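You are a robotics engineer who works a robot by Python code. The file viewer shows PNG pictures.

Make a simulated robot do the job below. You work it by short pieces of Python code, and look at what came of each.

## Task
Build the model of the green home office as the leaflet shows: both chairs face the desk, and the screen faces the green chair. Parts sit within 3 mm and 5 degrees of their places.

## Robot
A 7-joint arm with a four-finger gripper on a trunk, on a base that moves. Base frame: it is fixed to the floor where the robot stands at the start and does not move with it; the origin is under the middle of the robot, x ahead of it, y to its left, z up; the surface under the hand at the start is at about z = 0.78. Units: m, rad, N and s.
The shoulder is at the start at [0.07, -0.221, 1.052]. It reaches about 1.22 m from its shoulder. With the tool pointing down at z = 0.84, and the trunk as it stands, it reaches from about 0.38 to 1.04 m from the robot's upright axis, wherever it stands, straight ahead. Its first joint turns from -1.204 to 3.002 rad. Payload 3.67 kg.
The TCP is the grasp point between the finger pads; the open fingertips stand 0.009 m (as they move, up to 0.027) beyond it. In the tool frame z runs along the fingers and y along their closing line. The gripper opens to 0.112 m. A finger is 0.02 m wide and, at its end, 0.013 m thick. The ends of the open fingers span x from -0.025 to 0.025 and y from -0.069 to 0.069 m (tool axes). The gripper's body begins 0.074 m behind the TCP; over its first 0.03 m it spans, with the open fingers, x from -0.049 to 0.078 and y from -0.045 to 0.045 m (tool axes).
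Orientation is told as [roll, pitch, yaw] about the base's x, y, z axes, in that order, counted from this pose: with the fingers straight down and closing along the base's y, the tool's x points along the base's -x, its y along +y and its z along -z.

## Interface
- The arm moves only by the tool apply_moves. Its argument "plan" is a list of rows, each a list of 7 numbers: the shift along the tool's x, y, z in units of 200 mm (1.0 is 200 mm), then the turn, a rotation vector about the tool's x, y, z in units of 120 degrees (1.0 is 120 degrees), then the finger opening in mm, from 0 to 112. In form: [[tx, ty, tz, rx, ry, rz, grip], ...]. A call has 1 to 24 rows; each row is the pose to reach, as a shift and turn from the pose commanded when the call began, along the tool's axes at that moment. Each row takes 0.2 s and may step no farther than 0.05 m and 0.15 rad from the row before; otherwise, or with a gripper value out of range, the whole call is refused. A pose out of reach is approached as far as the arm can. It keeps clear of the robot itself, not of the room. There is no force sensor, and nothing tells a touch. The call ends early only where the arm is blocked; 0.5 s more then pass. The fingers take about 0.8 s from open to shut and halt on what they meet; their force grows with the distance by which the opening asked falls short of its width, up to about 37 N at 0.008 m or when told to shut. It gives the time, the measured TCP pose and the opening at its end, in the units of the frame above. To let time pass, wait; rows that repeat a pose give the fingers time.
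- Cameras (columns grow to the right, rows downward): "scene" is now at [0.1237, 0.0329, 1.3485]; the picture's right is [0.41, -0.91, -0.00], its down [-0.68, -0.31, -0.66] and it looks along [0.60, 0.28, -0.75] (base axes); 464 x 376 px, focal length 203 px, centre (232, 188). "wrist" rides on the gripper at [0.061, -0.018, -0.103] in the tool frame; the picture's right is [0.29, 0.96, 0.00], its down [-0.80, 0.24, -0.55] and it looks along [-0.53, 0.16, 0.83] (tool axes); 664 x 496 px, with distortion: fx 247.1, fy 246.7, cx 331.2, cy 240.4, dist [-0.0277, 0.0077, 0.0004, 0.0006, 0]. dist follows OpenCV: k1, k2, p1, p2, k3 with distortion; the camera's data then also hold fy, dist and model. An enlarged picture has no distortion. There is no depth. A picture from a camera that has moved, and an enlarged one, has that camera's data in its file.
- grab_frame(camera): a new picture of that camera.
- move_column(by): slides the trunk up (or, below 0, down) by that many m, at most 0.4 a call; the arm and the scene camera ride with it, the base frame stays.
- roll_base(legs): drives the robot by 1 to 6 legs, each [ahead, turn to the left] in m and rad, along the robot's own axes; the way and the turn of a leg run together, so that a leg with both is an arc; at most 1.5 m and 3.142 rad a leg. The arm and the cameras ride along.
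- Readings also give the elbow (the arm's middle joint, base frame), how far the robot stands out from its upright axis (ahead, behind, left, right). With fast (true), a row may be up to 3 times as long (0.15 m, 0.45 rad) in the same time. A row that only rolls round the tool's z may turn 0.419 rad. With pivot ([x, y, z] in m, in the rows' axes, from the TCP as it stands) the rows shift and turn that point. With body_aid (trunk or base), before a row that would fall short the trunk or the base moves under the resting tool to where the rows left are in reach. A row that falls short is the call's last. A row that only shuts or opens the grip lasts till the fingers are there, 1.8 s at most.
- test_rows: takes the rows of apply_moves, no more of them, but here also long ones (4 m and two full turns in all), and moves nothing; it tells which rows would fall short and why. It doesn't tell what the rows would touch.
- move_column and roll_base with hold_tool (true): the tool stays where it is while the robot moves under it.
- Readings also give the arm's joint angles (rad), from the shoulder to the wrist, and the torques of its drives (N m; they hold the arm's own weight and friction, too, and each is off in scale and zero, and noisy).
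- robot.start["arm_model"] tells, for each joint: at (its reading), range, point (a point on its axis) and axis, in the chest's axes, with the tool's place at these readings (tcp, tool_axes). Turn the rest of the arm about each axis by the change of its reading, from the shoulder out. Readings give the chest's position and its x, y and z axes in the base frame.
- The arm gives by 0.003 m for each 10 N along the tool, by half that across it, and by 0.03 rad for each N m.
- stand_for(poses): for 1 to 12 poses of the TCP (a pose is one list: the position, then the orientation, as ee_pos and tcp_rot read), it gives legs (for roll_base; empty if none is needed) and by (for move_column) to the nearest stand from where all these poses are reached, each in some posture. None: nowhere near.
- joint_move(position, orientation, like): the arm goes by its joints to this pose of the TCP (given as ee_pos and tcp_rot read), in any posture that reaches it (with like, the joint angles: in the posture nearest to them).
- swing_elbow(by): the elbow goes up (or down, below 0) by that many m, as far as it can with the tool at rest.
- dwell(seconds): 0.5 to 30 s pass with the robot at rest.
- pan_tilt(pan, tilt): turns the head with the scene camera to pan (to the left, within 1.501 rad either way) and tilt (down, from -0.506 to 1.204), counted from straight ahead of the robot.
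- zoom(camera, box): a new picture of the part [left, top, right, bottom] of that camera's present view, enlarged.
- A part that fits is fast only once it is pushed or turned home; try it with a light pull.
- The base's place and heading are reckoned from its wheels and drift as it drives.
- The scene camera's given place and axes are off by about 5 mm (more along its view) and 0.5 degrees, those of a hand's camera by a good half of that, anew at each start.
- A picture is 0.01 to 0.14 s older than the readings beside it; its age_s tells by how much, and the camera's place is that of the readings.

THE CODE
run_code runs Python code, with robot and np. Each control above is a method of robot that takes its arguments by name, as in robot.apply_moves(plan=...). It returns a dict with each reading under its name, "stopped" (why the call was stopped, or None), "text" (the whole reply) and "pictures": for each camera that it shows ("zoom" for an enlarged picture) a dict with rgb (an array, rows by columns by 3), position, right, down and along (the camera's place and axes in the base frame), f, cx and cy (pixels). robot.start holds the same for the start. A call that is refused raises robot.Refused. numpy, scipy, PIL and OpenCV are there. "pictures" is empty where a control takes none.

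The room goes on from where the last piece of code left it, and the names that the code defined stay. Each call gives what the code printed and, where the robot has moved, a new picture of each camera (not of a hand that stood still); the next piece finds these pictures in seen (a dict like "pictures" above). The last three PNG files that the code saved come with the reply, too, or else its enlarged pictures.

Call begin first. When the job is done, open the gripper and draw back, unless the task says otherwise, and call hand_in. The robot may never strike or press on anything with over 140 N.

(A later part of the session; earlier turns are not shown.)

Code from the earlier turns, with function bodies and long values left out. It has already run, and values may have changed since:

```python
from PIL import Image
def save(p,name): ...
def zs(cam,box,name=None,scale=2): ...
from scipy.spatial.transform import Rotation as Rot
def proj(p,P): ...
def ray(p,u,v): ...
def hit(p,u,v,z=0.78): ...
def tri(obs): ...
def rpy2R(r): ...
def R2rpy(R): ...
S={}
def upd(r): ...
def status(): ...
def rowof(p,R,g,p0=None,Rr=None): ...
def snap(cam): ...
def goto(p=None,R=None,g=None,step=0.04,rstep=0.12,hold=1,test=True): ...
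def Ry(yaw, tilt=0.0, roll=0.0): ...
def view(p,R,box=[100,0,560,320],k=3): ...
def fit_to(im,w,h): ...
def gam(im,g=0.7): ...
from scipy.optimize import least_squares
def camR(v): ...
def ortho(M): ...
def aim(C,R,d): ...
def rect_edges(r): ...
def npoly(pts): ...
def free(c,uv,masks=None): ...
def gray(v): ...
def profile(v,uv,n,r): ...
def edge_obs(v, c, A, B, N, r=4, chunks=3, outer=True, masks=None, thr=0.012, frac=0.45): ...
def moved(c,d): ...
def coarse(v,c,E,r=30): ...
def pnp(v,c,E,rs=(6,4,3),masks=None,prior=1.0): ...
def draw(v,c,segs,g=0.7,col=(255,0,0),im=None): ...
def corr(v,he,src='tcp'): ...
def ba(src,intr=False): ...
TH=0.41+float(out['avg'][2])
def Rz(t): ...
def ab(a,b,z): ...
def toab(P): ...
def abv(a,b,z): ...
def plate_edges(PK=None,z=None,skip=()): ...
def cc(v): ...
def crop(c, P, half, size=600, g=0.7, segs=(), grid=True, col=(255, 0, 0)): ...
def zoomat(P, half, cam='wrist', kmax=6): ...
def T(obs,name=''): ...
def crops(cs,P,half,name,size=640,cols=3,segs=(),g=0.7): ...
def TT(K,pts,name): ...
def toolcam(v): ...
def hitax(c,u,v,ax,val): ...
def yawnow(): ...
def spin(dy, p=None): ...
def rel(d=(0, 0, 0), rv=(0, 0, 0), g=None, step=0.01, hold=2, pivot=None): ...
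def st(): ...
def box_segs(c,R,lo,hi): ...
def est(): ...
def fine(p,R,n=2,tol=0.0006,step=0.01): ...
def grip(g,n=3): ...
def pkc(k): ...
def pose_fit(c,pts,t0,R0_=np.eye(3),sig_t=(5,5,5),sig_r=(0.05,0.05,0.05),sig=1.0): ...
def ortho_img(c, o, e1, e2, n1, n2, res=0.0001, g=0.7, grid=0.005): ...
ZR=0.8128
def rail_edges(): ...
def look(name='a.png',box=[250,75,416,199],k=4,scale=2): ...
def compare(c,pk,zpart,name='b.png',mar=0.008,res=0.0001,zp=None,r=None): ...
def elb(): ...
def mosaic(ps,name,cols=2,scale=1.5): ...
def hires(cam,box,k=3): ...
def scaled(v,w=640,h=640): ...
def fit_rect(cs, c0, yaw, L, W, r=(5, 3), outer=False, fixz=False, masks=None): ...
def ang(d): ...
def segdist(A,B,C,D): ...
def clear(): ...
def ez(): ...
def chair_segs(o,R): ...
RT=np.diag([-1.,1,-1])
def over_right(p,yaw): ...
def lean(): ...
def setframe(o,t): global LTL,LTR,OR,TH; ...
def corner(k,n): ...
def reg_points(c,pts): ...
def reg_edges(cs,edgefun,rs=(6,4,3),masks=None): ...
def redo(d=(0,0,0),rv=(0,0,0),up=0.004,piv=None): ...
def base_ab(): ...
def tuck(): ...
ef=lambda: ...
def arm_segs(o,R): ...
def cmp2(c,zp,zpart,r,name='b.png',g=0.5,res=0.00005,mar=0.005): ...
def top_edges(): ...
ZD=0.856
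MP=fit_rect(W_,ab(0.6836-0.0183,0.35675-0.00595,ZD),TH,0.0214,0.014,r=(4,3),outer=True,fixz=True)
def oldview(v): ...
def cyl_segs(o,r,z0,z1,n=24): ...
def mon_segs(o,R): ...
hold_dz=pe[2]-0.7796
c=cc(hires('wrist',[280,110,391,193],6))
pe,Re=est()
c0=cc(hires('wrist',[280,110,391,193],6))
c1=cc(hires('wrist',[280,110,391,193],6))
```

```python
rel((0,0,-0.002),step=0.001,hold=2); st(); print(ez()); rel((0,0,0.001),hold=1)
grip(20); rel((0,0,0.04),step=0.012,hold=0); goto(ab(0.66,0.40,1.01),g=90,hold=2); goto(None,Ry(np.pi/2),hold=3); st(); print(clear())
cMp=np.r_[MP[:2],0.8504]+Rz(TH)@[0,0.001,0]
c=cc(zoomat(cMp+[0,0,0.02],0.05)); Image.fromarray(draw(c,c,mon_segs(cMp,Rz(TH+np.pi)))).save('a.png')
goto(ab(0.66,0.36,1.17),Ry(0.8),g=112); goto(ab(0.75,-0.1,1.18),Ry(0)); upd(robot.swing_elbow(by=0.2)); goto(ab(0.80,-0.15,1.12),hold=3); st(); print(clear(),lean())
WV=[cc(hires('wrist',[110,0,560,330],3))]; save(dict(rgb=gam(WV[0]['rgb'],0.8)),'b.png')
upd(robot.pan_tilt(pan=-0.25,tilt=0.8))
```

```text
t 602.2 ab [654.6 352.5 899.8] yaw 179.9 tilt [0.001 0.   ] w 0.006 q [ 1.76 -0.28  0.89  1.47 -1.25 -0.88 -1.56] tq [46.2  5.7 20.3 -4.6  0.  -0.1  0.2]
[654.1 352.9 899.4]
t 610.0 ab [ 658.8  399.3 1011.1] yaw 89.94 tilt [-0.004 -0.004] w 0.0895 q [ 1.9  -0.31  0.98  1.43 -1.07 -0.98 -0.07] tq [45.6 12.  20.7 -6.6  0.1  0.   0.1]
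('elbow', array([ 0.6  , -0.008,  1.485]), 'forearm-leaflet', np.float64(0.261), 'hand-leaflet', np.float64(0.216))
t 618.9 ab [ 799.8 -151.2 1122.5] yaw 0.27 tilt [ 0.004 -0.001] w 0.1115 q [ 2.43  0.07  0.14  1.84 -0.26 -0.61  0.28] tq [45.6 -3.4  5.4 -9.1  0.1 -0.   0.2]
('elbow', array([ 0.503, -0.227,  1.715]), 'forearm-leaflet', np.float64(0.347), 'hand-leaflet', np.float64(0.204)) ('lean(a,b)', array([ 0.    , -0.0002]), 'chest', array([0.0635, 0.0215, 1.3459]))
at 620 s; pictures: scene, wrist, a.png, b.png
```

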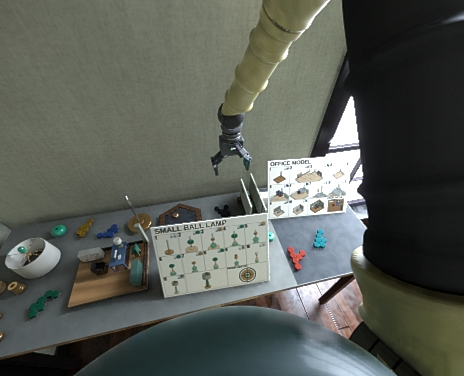

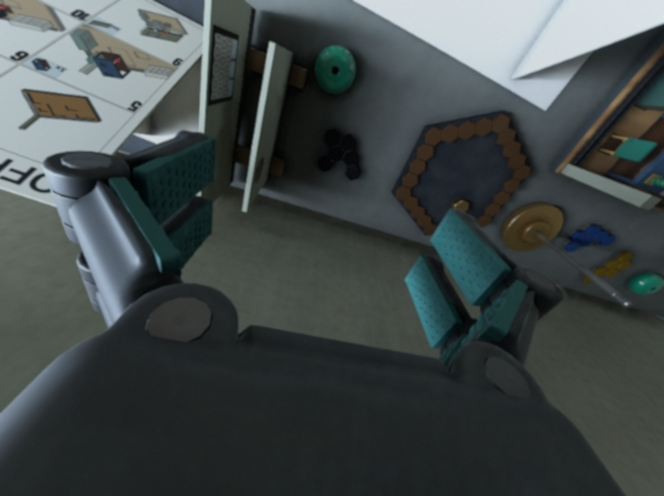

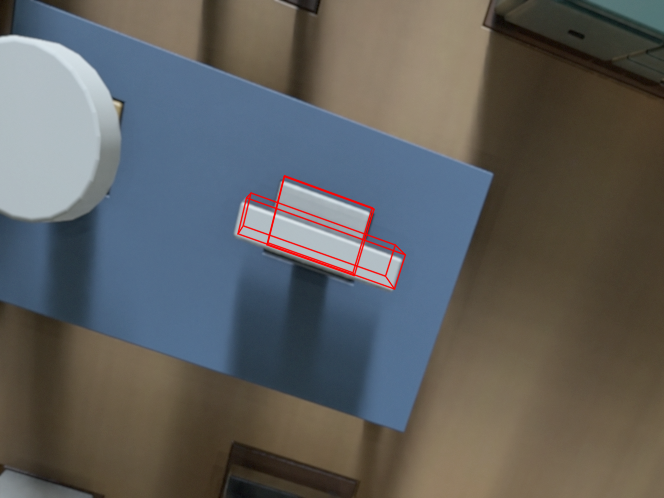

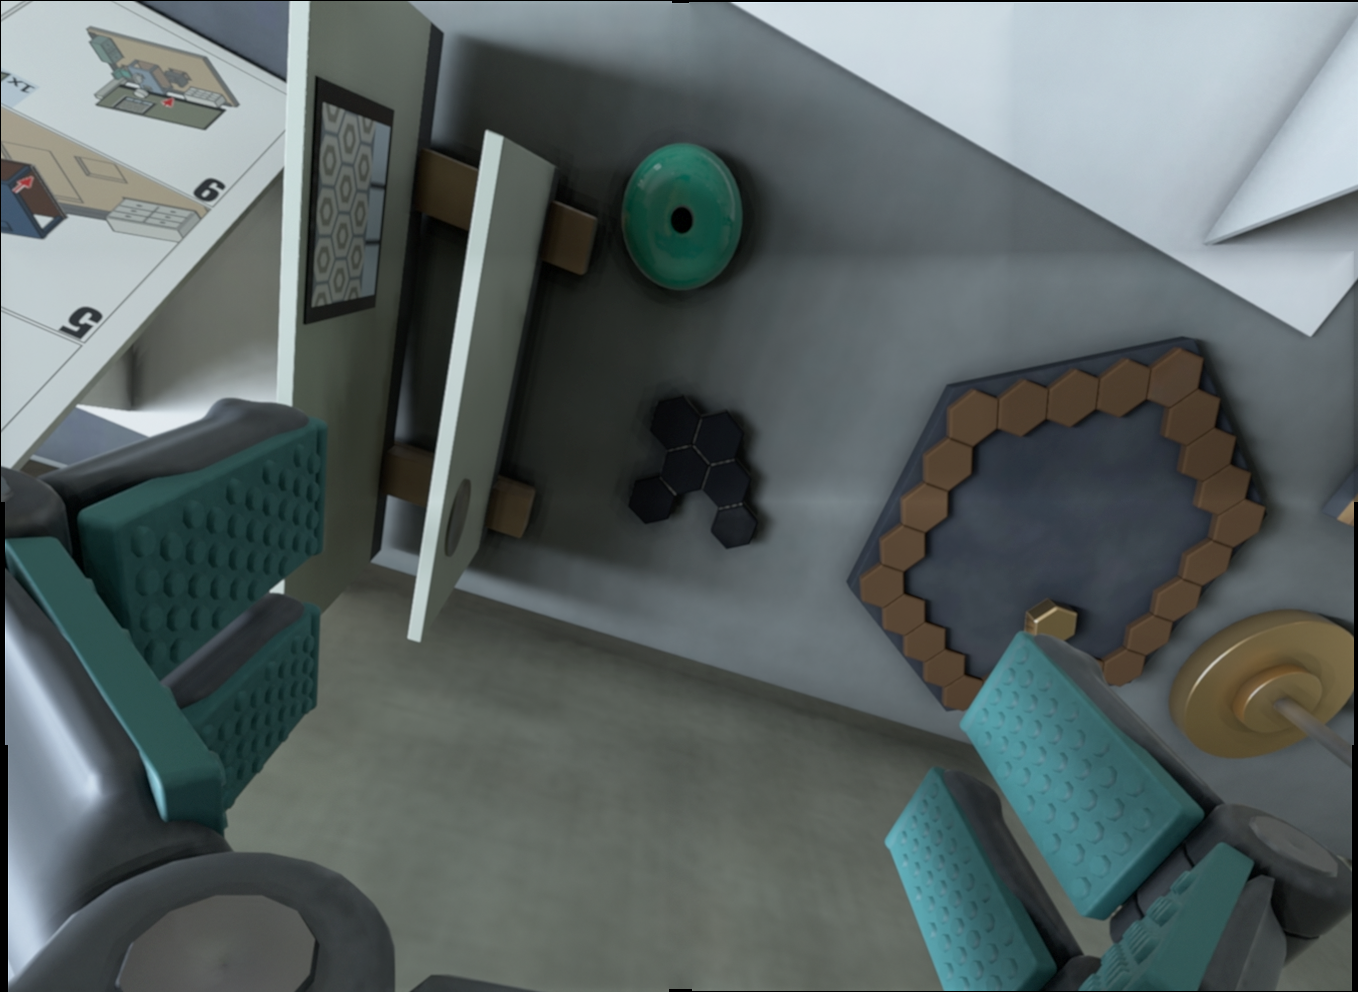

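```python
for a,b,z,yaw in [(0.76,-0.26,1.13,0),(0.82,-0.31,1.14,np.pi/2),(0.83,-0.19,1.12,-np.pi/2)]:
    if yaw<0: goto(None,Ry(0))
    goto(ab(a,b,z),Ry(yaw),hold=3); st(); print(clear(),lean()); WV.append(cc(hires('wrist',[110,0,560,330],3)))
for i,n in enumerate('abc'): save(dict(rgb=gam(WV[i+1]['rgb'],0.8)),n+'.png')
```

```text
t 621.7 ab [ 759.7 -260.8 1127.4] yaw 0.27 tilt [ 0.002 -0.001] w 0.1115 q [ 2.5   0.2   0.02  1.94 -0.32 -0.57  0.18] tq [ 42.  -12.6   6.5  -8.8   0.1  -0.1   0.1]
('elbow', array([ 0.47 , -0.3  ,  1.735]), 'forearm-leaflet', np.float64(0.335), 'hand-leaflet', np.float64(0.177)) ('lean(a,b)', array([-0.0001, -0.0009]), 'chest', array([0.063 , 0.019 , 1.3454]))
t 625.2 ab [ 819.6 -309.6 1140. ] yaw 89.88 tilt [-0.004 -0.002] w 0.1115 q [ 2.4   0.55  0.29  1.76 -0.82 -0.87 -1.1 ] tq [ 44.5 -22.3  16.4  -8.2   0.2  -0.    0.2]
('elbow', array([ 0.469, -0.46 ,  1.654]), 'forearm-leaflet', np.float64(0.384), 'hand-leaflet', np.float64(0.246)) ('lean(a,b)', array([ 0.0002, -0.0003]), 'chest', array([0.0637, 0.02  , 1.3468]))
t 632.7 ab [ 830.9 -191.  1119.9] yaw -90.14 tilt [-0.003 -0.005] w 0.1115 q [ 2.39 -0.17 -0.15  1.76  0.35 -0.67  1.31] tq [47.   3.2 -5.  -9.3  0.1 -0.2  0.1]
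('elbow', array([ 0.512, -0.113,  1.701]), 'forearm-leaflet', np.float64(0.365), 'hand-leaflet', np.float64(0.236)) ('lean(a,b)', array([ 0.0002, -0.0002]), 'chest', array([0.064 , 0.0206, 1.3461]))
at 633 s; pictures: scene, wrist, a.png, b.png, c.png
```

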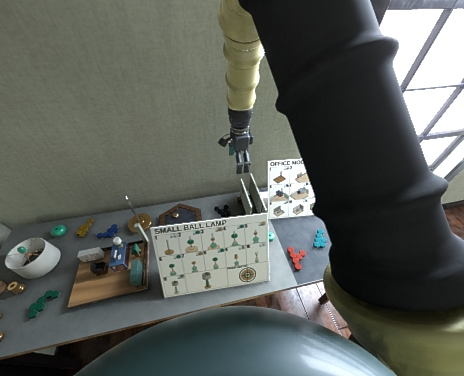

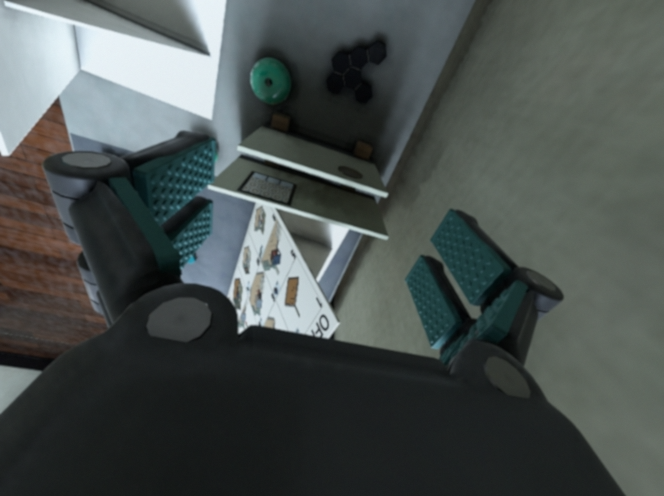

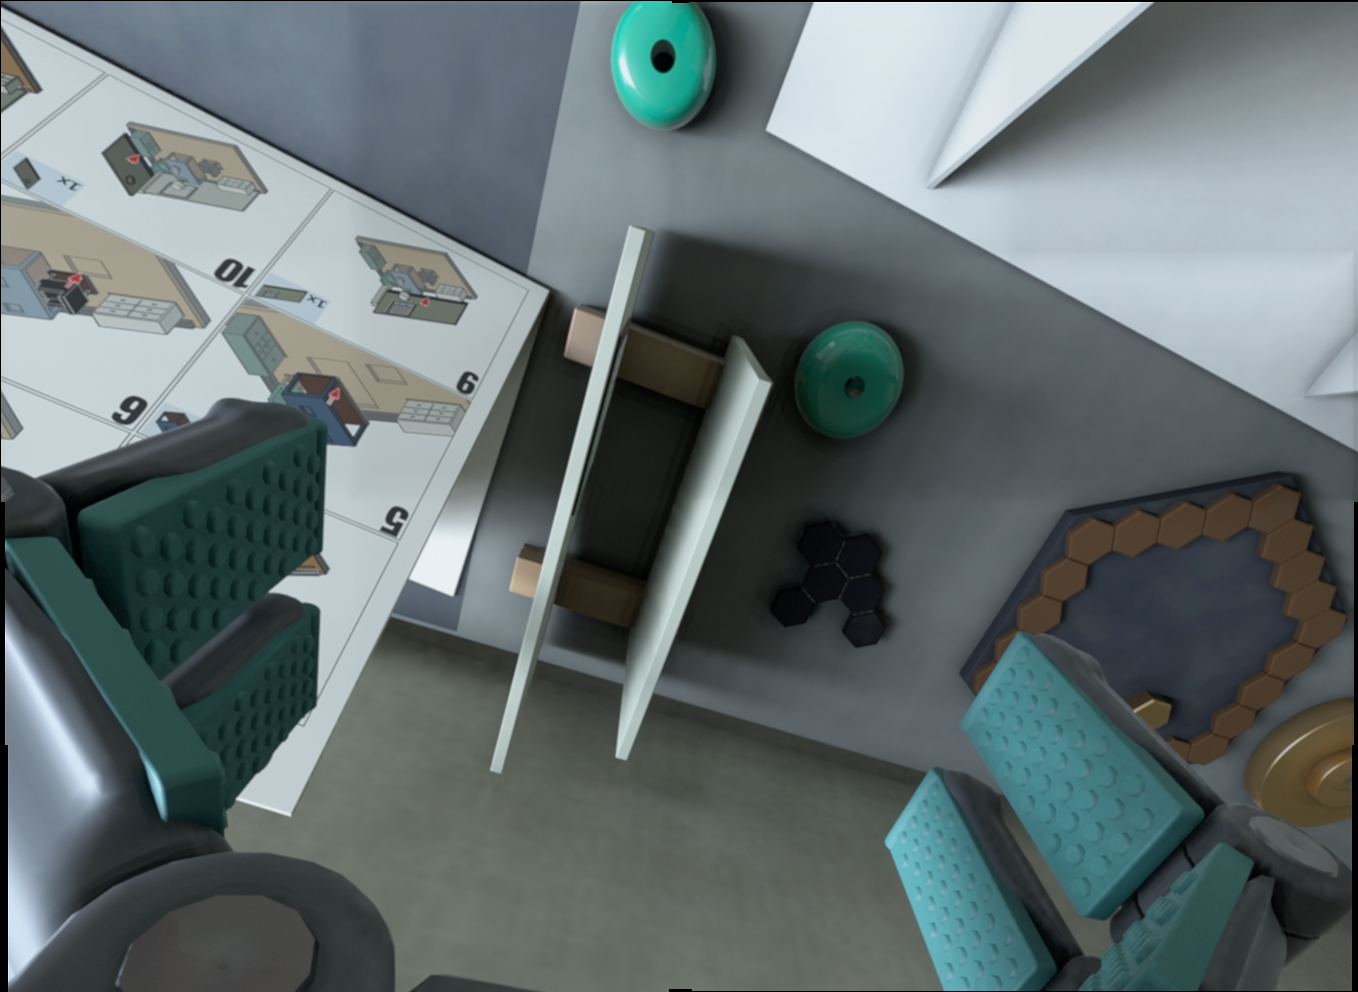

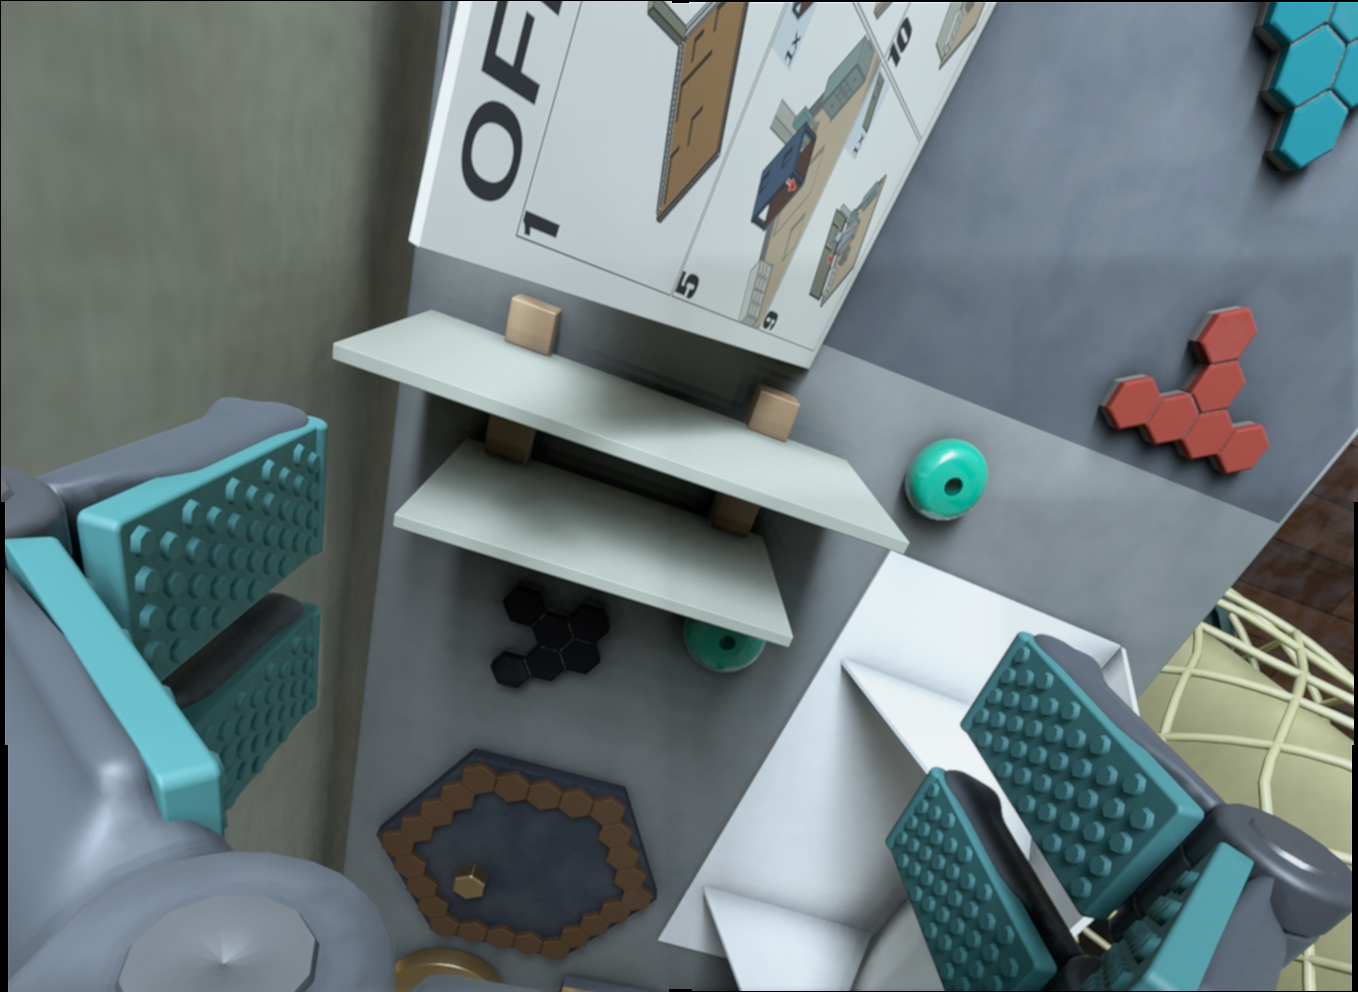

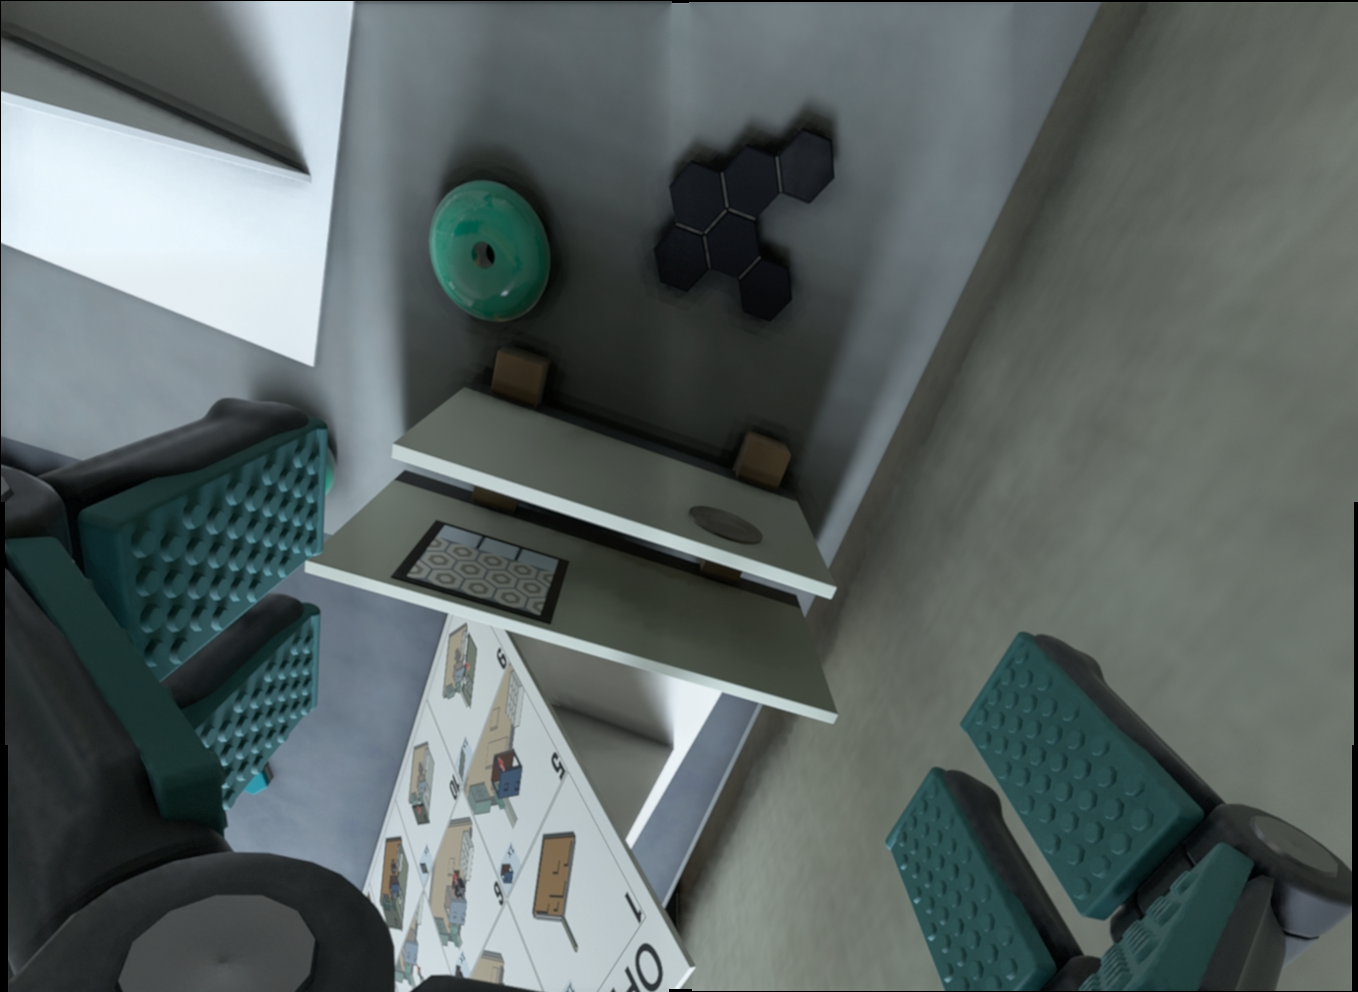

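```python
wl={};ws={}
for n,pts in dict(nr=[None,(630,226),(909,541),(305,572)],nl=[None,(645,229),(906,553),(306,560)],fr=[None,(490,771),(333,344),(836,724)],fl=[None,(502,773),(333,358),(837,714)]).items(): wl[n]=TT(WV,pts,'long '+n)
TT(WV,[(443,33),None,None,(406,470)],'long bottom nl')
for n,pts in dict(nr=[(485,130),(757,378),(793,636),(391,457)],nl=[(503,137),(772,384),(790,647),(392,444)],fr=[(407,639),(615,757),(395,513),(833,599)],fl=[(421,642),(627,760),(393,526),(836,587)]).items(): ws[n]=TT(WV,pts,'short '+n)
TT(WV,[None,(734,335),(763,535)],'short bottom nr')
OTL=TT(WV,[None,(291,816),(410,242),(695,968)],'office TL'); OBL=TT(WV,[None,(549,292),(809,368)],'office BL')
TT(WV,[None,(564,357),(750,401)],'rack')
WL=fit_rect(WV,sum(wl.values())/4,ang(wl['fr']+wl['fl']-wl['nr']-wl['nl']),np.linalg.norm(wl['fr']-wl['nr']),0.006,r=(3,2))
WS=fit_rect(WV,sum(ws.values())/4,ang(ws['fr']+ws['fl']-ws['nr']-ws['nl']),np.linalg.norm(ws['fr']-ws['nr']),0.006,r=(3,2))
for c,uv in [(WV[2],(848,461)),(WV[2],(433,310))]:
    n=Rz(WL[3])[:,1]; d=ray(c,*uv); t=((WL[:3]-n*0.003-c['position'])@n)/(d@n); print('long bottom',toab(c['position']+t*d)*1e3)
```

```text
long nr [ 699.8 -291.4  927.6] [0.4 0.3 0.2]
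long nl [ 699.1 -286.   927.3] [0.3 1.  0.7]
long fr [ 949.8 -297.9  927.9] [0.6 1.  0.9]
long fl [ 949.  -292.3  927.7] [0.5 0.5 0.2]
long bottom nl [ 698.6 -287.7  780.9] [0.3 0.3]
short nr [ 731.  -232.1  926.9] [0.6 0.8 0.2 0.1]
short nl [ 731.  -226.3  928.1] [0.7 0.9 0.8 0.3]
short fr [ 921.6 -237.3  927.3] [0.4 0.5 1.1 0.6]
short fl [ 921.1 -231.2  927.8] [0.6 0.4 0.5 0.2]
short bottom nr [ 730.9 -232.   787.7] [0.7 0.7]
office TL [ 891.3 -351.  1044.7] [0.3 0.6 0.5]
office BL [ 741.2 -331.1  788.8] [0.3 0.3]
rack [ 767.8 -311.6  810.3] [3.9 3.9]
centre [ 824.4 -291.5  928.8] yaw -1.68 L,W [249.2   6. ] n 34 med 0.69
centre [ 826.1 -231.4  928.6] yaw -1.59 L,W [190.2   6. ] n 48 med 0.48
long bottom [ 697.80188648 -290.82402666  787.53199178]
long bottom [ 948.03562261 -298.15073344  787.5810591 ]
at 633 s; pictures: none, as the robot has not moved
```

```python
def wall_segs(o,R,L): return box_segs(o,R,(-L/2,-.003,-.14),(L/2,.003,0))
cW=WL[:3].copy(); cW[2]=0.9278; RW=Rz(WL[3]); psi=WL[3]-TH; gp=cW+RW@[-0.04,0,0.0025]
goto(ab(0.80,-0.22,1.14),Ry(0),g=26); goto(np.r_[gp[:2],1.12],Ry(psi)); goto(gp+[0,0,0.05],Ry(psi),step=0.02,hold=3); st(); print(clear(),lean())
c=cc(hires('wrist',[230,30,452,290],3)); Image.fromarray(draw(c,c,wall_segs(cW,RW,0.25),g=0.8)).save('a.png')
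zs('scene',[215,130,305,230],'b.png')
```

```text
t 639.4 ab [ 786.7 -292.   978.3] yaw -1.85 tilt [-0.001 -0.001] w 0.0259 q [ 2.23  0.23  0.    1.82 -0.34 -0.41  0.18] tq [ 48.  -11.8   4.9  -7.1   0.2  -0.2   0.1]
('elbow', array([ 0.561, -0.316,  1.626]), 'forearm-leaflet', np.float64(0.242), 'hand-leaflet', np.float64(0.194)) ('lean(a,b)', array([ 0.0004, -0.0003]), 'chest', array([0.0649, 0.0208, 1.3457]))
at 639 s; pictures: scene, wrist, a.png, b.png
```

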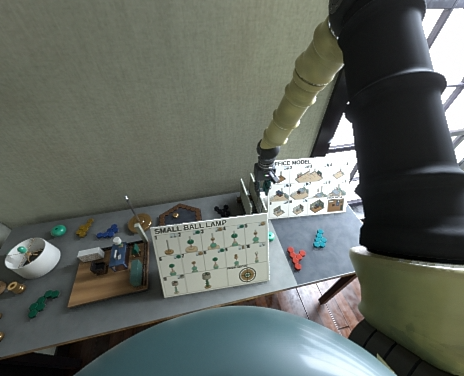

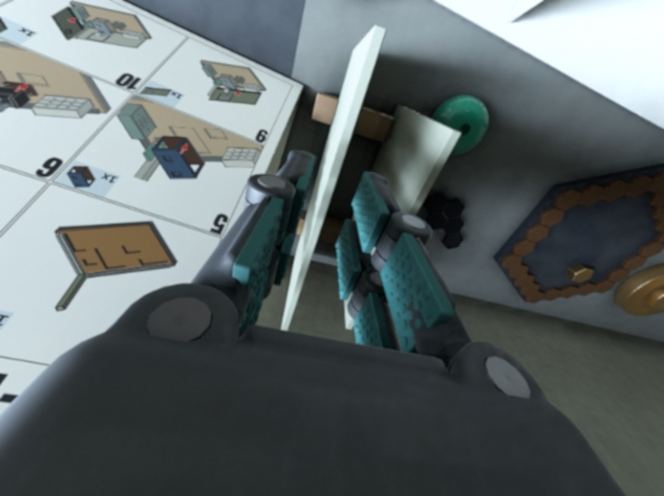

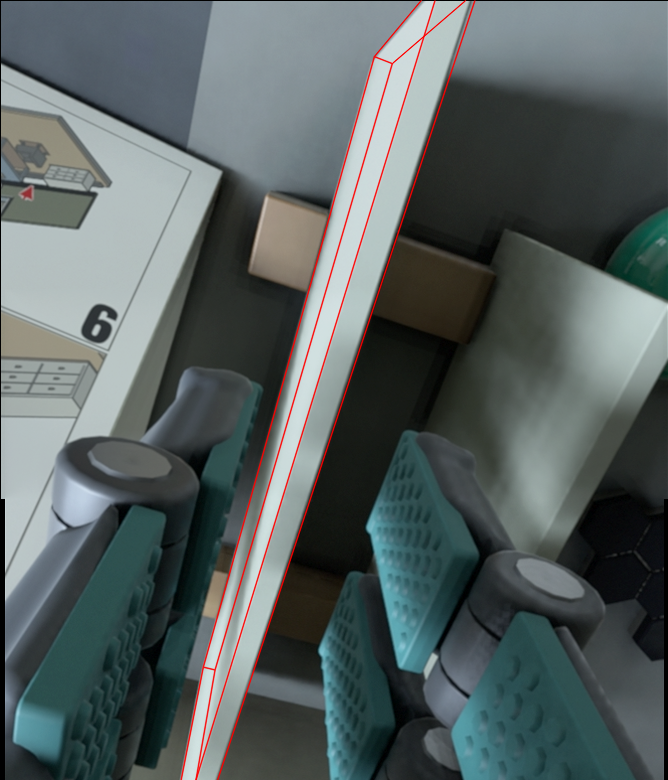

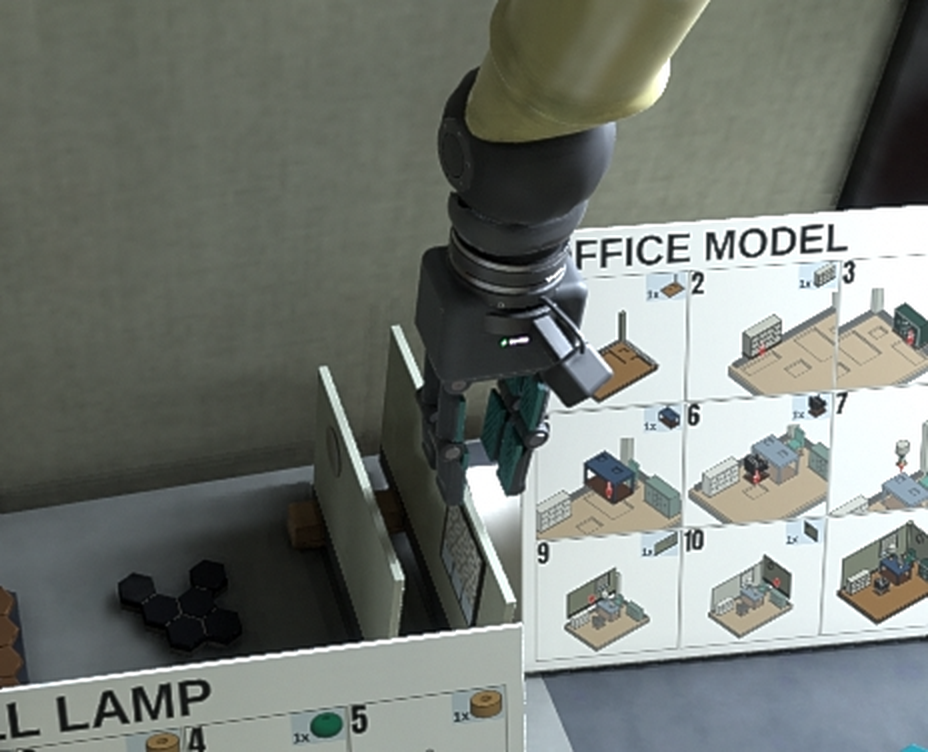

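```python
for a_,b_ in [((316,76),(391,578)),((304,324),(551,624)),((395,110),(438,520)),((377,307),(569,560))]:
    X,e=tri([(WV[0],*a_),(WV[3],*b_)]); print((RW.T@(X-cW)*1e3).round(1),e)
cS=WS[:3].copy(); cS[2]=0.9278; RS_=Rz(WS[3])
X,e=tri([(WV[0],457,518),(WV[3],725,525)]); print('clock',(RS_.T@(X-cS)*1e3).round(1),e)
Image.fromarray(ortho_img(WV[3],cS+RS_@[0,0.004,0],RS_[:,0],[0,0,-1],(-0.1,0.1),(-0.005,0.145),res=0.0003,grid=0.02)).save('a.png')
```

```text
[-91.5   1.9  -8. ] [0.0004 0.0004]
[-18.9   2.5  -7.4] [0.0002 0.0002]
[-91.5   1.5 -87. ] [0.0006 0.0006]
[-19.6   4.4 -80.6] [0.0003 0.0003]
clock [ 44.7   3.9 -30.7] [0. 0.]
at 639 s; pictures: a.png
```

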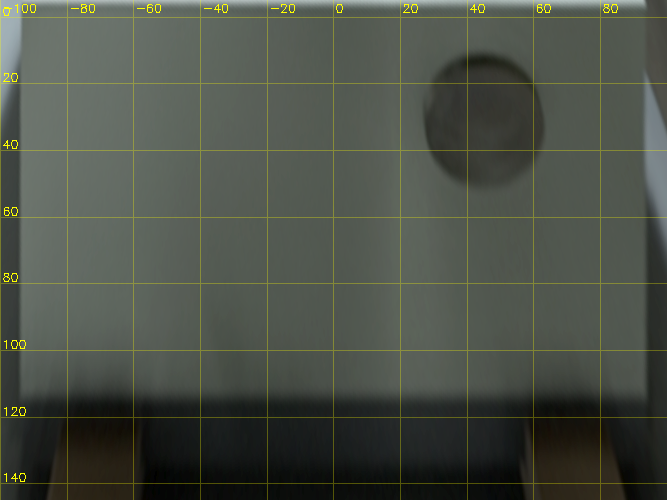

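```python
gp=cW+RW@[-0.042,0,0.0025]
fine(gp,Ry(psi),n=3,step=0.01); grip(14); grip(10); grip(0,4); st()
pe,Re=est(); hold_dz=pe[2]-0.7876; print(hold_dz,(Re.T@(cW-pe)*1e3).round(1))
c0=cc(hires('wrist',[290,0,456,200],4))
rel((0,0,0.012),step=0.003,hold=1); st(); rel((0,0,0.03),step=0.006,hold=2); st()
c1=cc(hires('wrist',[290,0,456,200],4)); tc=toolcam(c1)
sg=wall_segs(np.array([-0.042,0,hold_dz-0.14]),RT,0.25)
mosaic([draw(toolcam(c0),toolcam(c0),sg,g=0.8),draw(tc,tc,sg,g=0.8)],'a.png',2,1.3)
```

```text
fine err mm [-0.3  0.8 -0.4] rot [ 0.003  -0.001  -0.0008]
t 645.4 ab [ 782.6 -290.1  930.5] yaw -1.73 tilt [-0.004 -0.   ] w 0.0074 q [ 2.14  0.22  0.    1.8  -0.34 -0.35  0.18] tq [ 49.1 -10.7   4.7  -6.5   0.1  -0.1   0.2]
0.1424605561643294 [-41.8  -0.4   2.2]
t 646.5 ab [ 782.1 -289.3  942.7] yaw -1.73 tilt [-0.004 -0.   ] w 0.0074 q [ 2.17  0.22  0.    1.81 -0.34 -0.37  0.18] tq [ 48.6 -11.2   5.   -6.8   0.2   0.    0.2]
t 648.0 ab [ 782.1 -289.5  972.2] yaw -1.91 tilt [-0.003  0.003] w 0.0074 q [ 2.22  0.23  0.    1.83 -0.36 -0.4   0.19] tq [ 48.7 -10.5   5.4  -7.    0.1  -0.1   0.1]
at 648 s; pictures: scene, wrist, a.png
```

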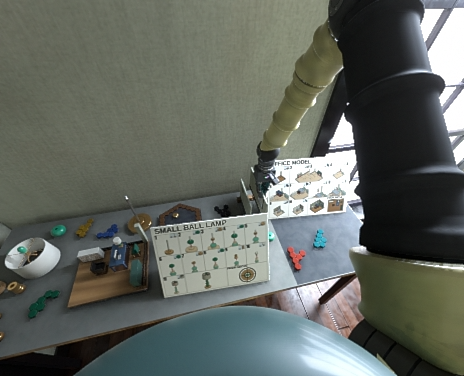

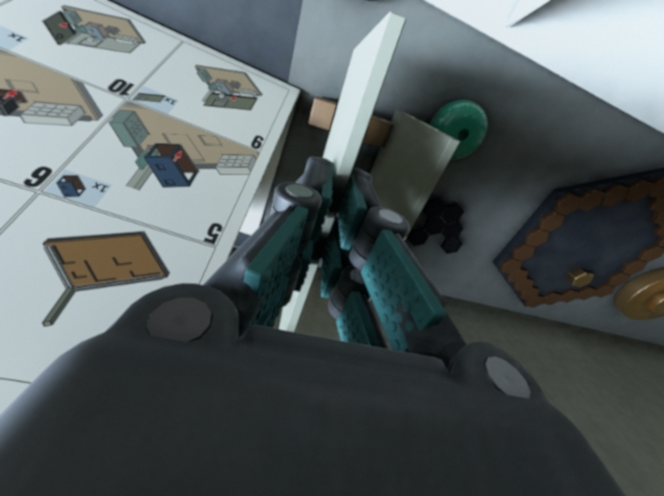

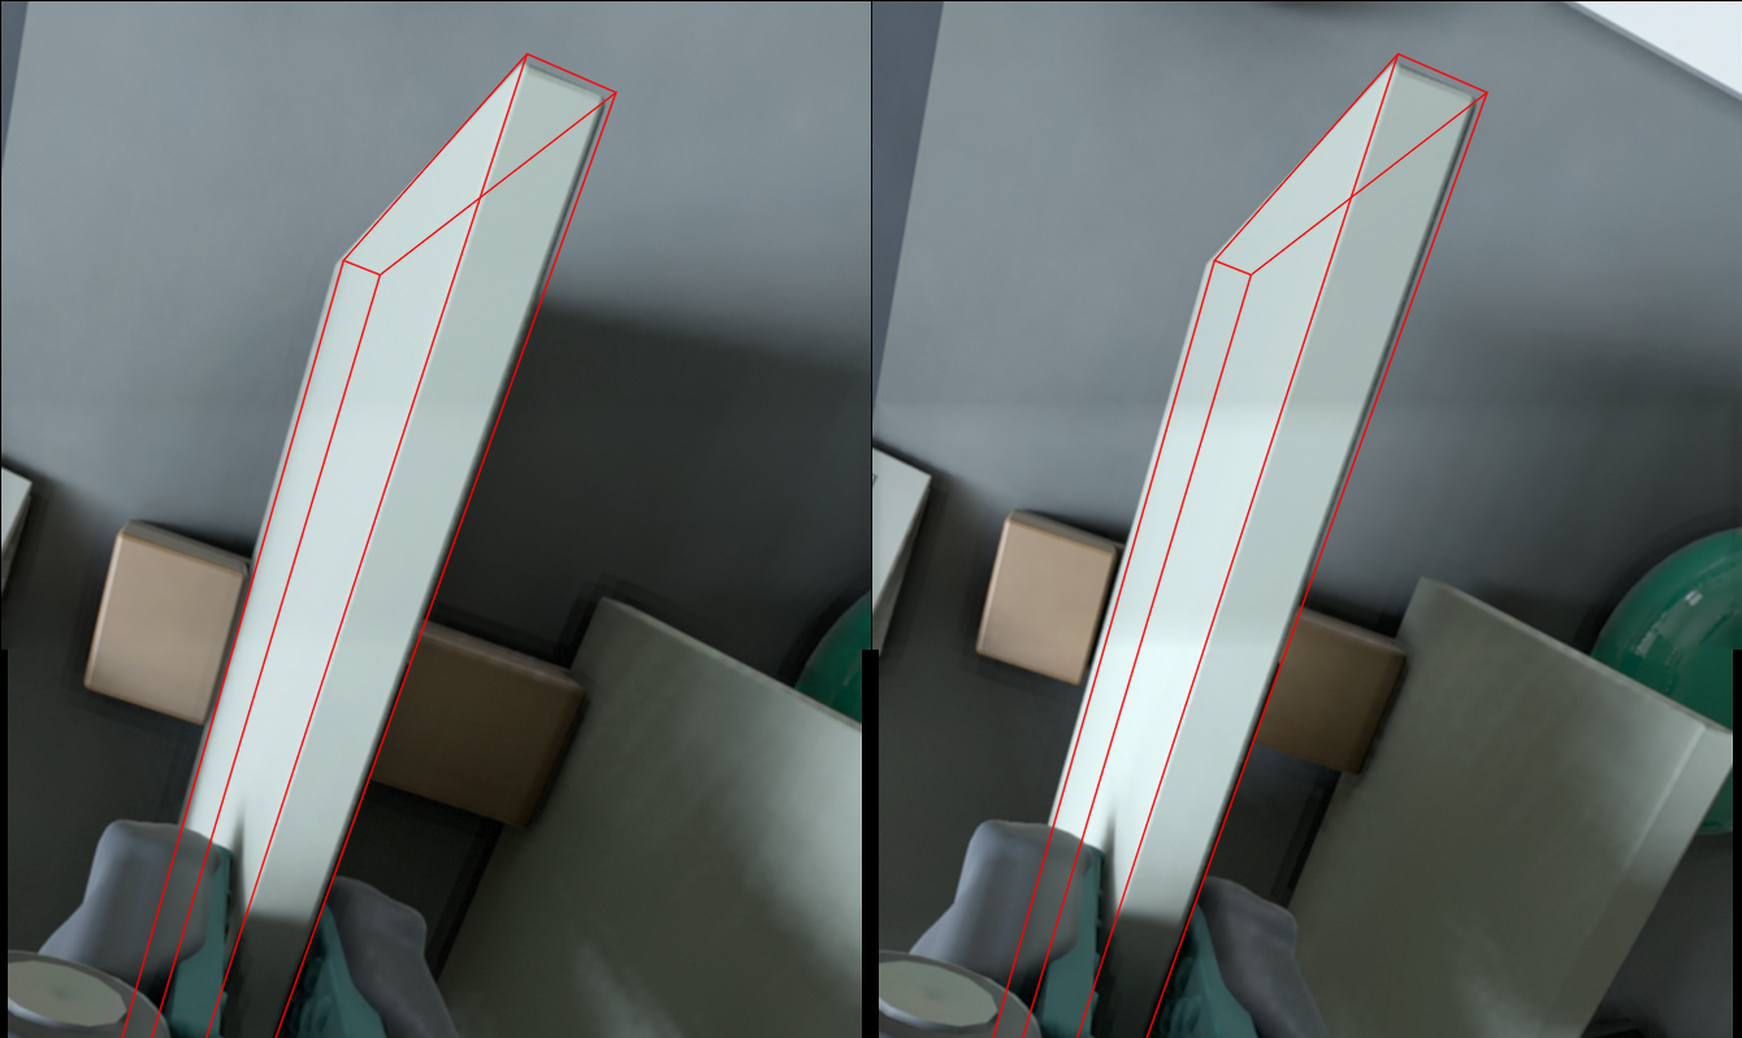

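```python
goto(S['p']+Rz(TH)@[0,0.005,0.12],step=0.02,hold=0); goto(np.r_[S['p'][:2],1.25],step=0.025); st()
goto(ab(0.74,-0.1,1.25),Ry(0.5),step=0.025,rstep=0.07); goto(ab(0.74,0.15,1.25),Ry(np.pi/2),step=0.025,rstep=0.07); print(clear())
goto(ab(0.748,0.375,1.24),step=0.025); st(); goto(ab(0.748,0.375,1.12),step=0.025,hold=2); upd(robot.swing_elbow(by=0.08)); st(); print(clear())
upd(robot.pan_tilt(pan=0.45,tilt=0.85))
c1=cc(hires('wrist',[270,0,436,330],4)); tc=toolcam(c1)
im=draw(tc,tc,sg,g=0.7); Image.fromarray(draw(c1,c1,[(e[2],e[3]) for e in rail_edges()],col=(0,255,0),im=im)).save('a.png')
zs('scene',[170,120,270,220],'b.png')
```

```text
t 651.8 ab [ 781.1 -284.9 1248.6] yaw -1.91 tilt [-0.003  0.003] w 0.0074 q [ 2.65  0.24  0.02  1.85 -0.3  -0.82  0.15] tq [ 40.3 -15.1   8.  -11.1   0.   -0.1   0.1]
('elbow', array([ 0.49 , -0.177,  1.726]), 'forearm-leaflet', np.float64(0.429), 'hand-leaflet', np.float64(0.223))
t 660.6 ab [ 745.3  375.  1239.9] yaw 90.0 tilt [ 0.006 -0.001] w 0.0074 q [ 2.27 -0.31  0.88  1.28 -0.55 -1.11 -0.48] tq [ 45.1  27.1  13.7 -11.8   0.   -0.    0.1]
t 663.2 ab [ 748.8  375.4 1118.7] yaw 90.0 tilt [0.006 0.001] w 0.0074 q [ 2.14 -0.35  0.82  1.3  -0.63 -0.98 -0.44] tq [ 48.2  22.   15.5 -10.7   0.1  -0.    0.2]
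('elbow', array([0.552, 0.006, 1.582]), 'forearm-leaflet', np.float64(0.356), 'hand-leaflet', np.float64(0.232))
at 665 s; pictures: scene, wrist, a.png, b.png
```

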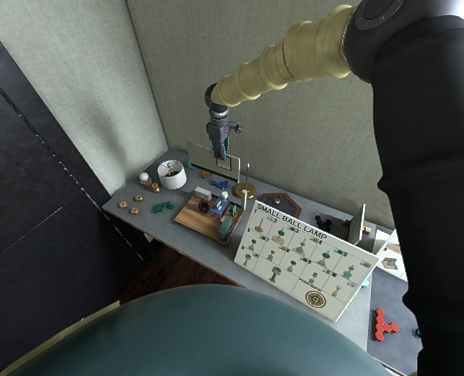

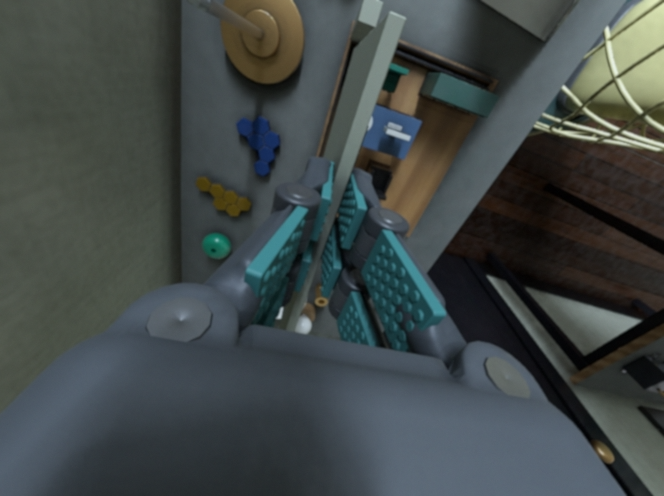

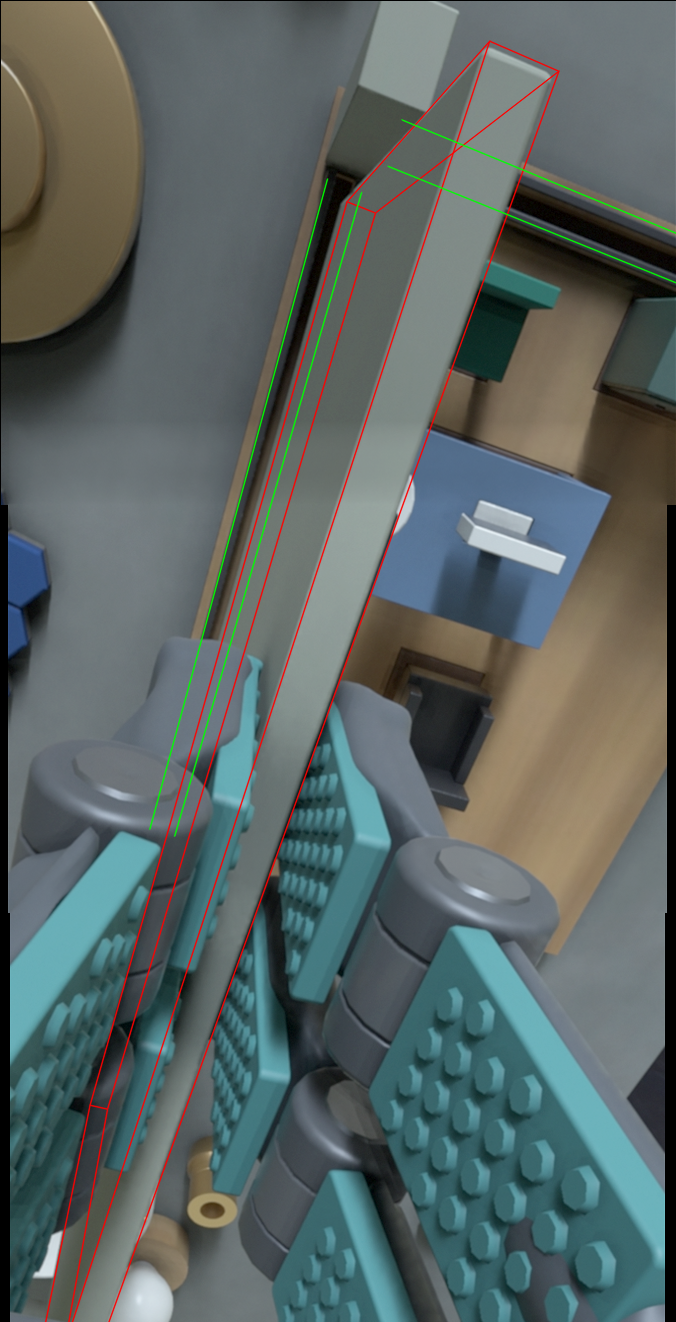

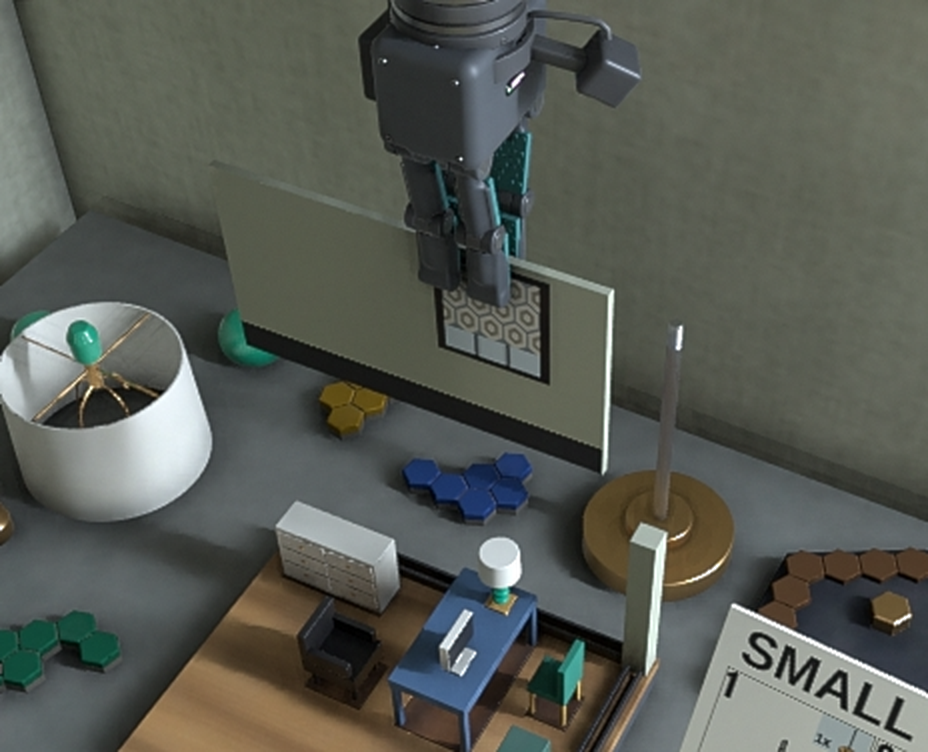

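```python
def wall_fit(tc,L,x0,y0,ztop,vis_bot,far=True):
    # wall frame = tool axes, origin at top centre
    def geo(x):
        R=Rot.from_rotvec(x[3:]).as_matrix(); o=np.array([x0,y0,ztop])+x[:3]; h=L/2; G=[]
        def E(A,B,N): G.append((o+R@A,o+R@B,R@np.array(N,float)))
        for k in range(3): E([h-0.002-k*vis_bot/3,-.003,.14],[h-0.002-(k+1)*vis_bot/3,-.003,.14],[0,-1,0])
        E([h,.003,0],[0.03-x0,.003,0],[0,1,0]); E([h,-.003,0],[0.03-x0,-.003,0],[0,-1,0])
        E([h,-.0025,0],[h,.0025,0],[1,0,0]); E([h,-.003,0.005],[h,-.003,.135],[1,0,0])
        if far: E([-0.04-x0,.003,0],[max(-h,-0.11-x0),.003,0],[0,1,0])
        return G
    x=np.zeros(6)
    for r in (10,5,4):
        O=[(j,t,u,n) for j,(A,B,N) in enumerate(geo(x)) for t,u,n in edge_obs(tc,tc,A,B,N,r,outer=False,masks=[],thr=0.005)]
        def f(x):
            G=geo(x); return np.r_[[(proj(tc,G[j][0]+t*(G[j][1]-G[j][0]))[0]-u)@n for j,t,u,n in O],x/np.array([.003,.003,.0005,.02,.02,.02])]
        s=least_squares(f,x,loss='soft_l1',x_scale=0.001); x=s.x
    print('dx',(x[:3]*1e3).round(2),'rv',x[3:].round(4),'res',[(o[0],round(float(e),1)) for o,e in zip(O,s.fun)])
    R=Rot.from_rotvec(x[3:]).as_matrix(); return np.array([x0,y0,ztop])+x[:3],R
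wt,wR=wall_fit(tc,0.25,-0.0425,-0.0006,0.0023,0.085)
for xx in (0.125,0,-0.125): print(((wt+wR@[xx,0,0.14])*1e3).round(2))
```

```text
dx [ 0.26  0.8  -0.14] rv [ 0.0068 -0.0055 -0.0039] res [(0, 0.1), (0, -0.0), (0, 0.1), (1, 0.2), (1, 0.2), (1, 0.1), (2, -0.2), (2, -0.3), (2, -0.4), (3, -0.5), (3, -0.6), (3, 1.4), (4, -0.0), (4, -0.6), (4, -1.2), (5, -0.1), (5, -0.1), (5, 0.0), (6, 1.1), (6, 0.4), (6, -0.7), (7, -1.8)]
[ 82.    -1.24 142.84]
[-43.    -0.75 142.16]
[-168.     -0.27  141.48]
at 665 s; pictures: none, as the robot has not moved
```

```python
def wall_tool(a,b,z,yaw,pitch,L):
    # tool pose that puts the camera-side bottom corner at (a,b,z)
    Rw=Ry(yaw,pitch); R=Rw@wR.T; cor=wt+wR@[L/2,0,0.14]; return ab(a,b,z)-R@cor,R
def wall_now(L):
    pe,Re=est(); return [(toab(pe+Re@(wt+wR@[xx,0,zz]))*1e3).round(1) for xx,zz in ((L/2,0.14),(-L/2,0.14),(L/2,0))]
p,R=wall_tool(0.74775,0.280,0.96,np.pi/2,-0.02,0.25); goto(p,R,step=0.02,hold=2); fine(p,R,n=1); print(wall_now(0.25))
p,R=wall_tool(0.74775,0.280,0.87,np.pi/2,-0.02,0.25); fine(p,R,n=1,step=0.012); print(wall_now(0.25),clear())
p,R=wall_tool(0.74775,0.279,0.819,np.pi/2,-0.02,0.25); fine(p+[0,0,0.004],R,n=1,step=0.008); fine(p,R,n=1,step=0.002); print(wall_now(0.25),clear()); st()
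def slotview(c,zw,back=True,name='a.png',lo=265,hi=375,res=0.00007,ce=None):
    ims=[]
    for z in (ZR,zw):
        if back: ims.append(ortho_img(c,ab(0,0,z),Rz(TH)@[0,1,0],Rz(TH)@[1,0,0],(lo/1e3,hi/1e3),(0.743,0.761),res,g=0.6))
        else: ims.append(ortho_img(c,ab(0,0,z),Rz(TH)@[1,0,0],Rz(TH)@[0,1,0],(lo/1e3,hi/1e3),(ce-0.009,ce+0.009),res,g=0.6))
    Image.fromarray(np.concatenate(ims,0)).save(name)
c=cc(hires('wrist',[285,20,396,175],6)); slotview(c,0.820)
```

```text
fine err mm [-0.1  0.6 -0.6] rot [ 0.0051 -0.0005 -0.0057]
[array([747.3, 281.3, 959. ]), array([748.7, 531.2, 965.3]), array([ 747.2,  277.8, 1098.9])]
fine err mm [0.2 0.2 2. ] rot [-0.005  -0.0029  0.0052]
[array([748.8, 279.5, 872.4]), array([747.5, 529.5, 876.1]), array([ 748.4,  277.4, 1012.4])] ('elbow', array([ 0.598, -0.01 ,  1.502]), 'forearm-leaflet', np.float64(0.266), 'hand-leaflet', np.float64(0.211))
fine err mm [ 0.   0.3 -1.5] rot [ 0.0002  0.0013 -0.0051]
fine err mm [0.4 0.2 0.9] rot [-0.0032  0.0023  0.005 ]
[array([748.2, 278.8, 820.2]), array([747. , 528.7, 824.4]), array([748.6, 276.4, 960.2])] ('elbow', array([ 0.611, -0.018,  1.458]), 'forearm-leaflet', np.float64(0.225), 'hand-leaflet', np.float64(0.21))
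t 671.9 ab [747.9 359.  964.3] yaw 90.05 tilt [-0.009 -0.011] w 0.0074 q [ 1.85 -0.3   0.84  1.29 -0.96 -0.92 -0.29] tq [50.8  9.1 19.3 -7.4  0.   0.   0.2]
at 672 s; pictures: scene, wrist, a.png
```

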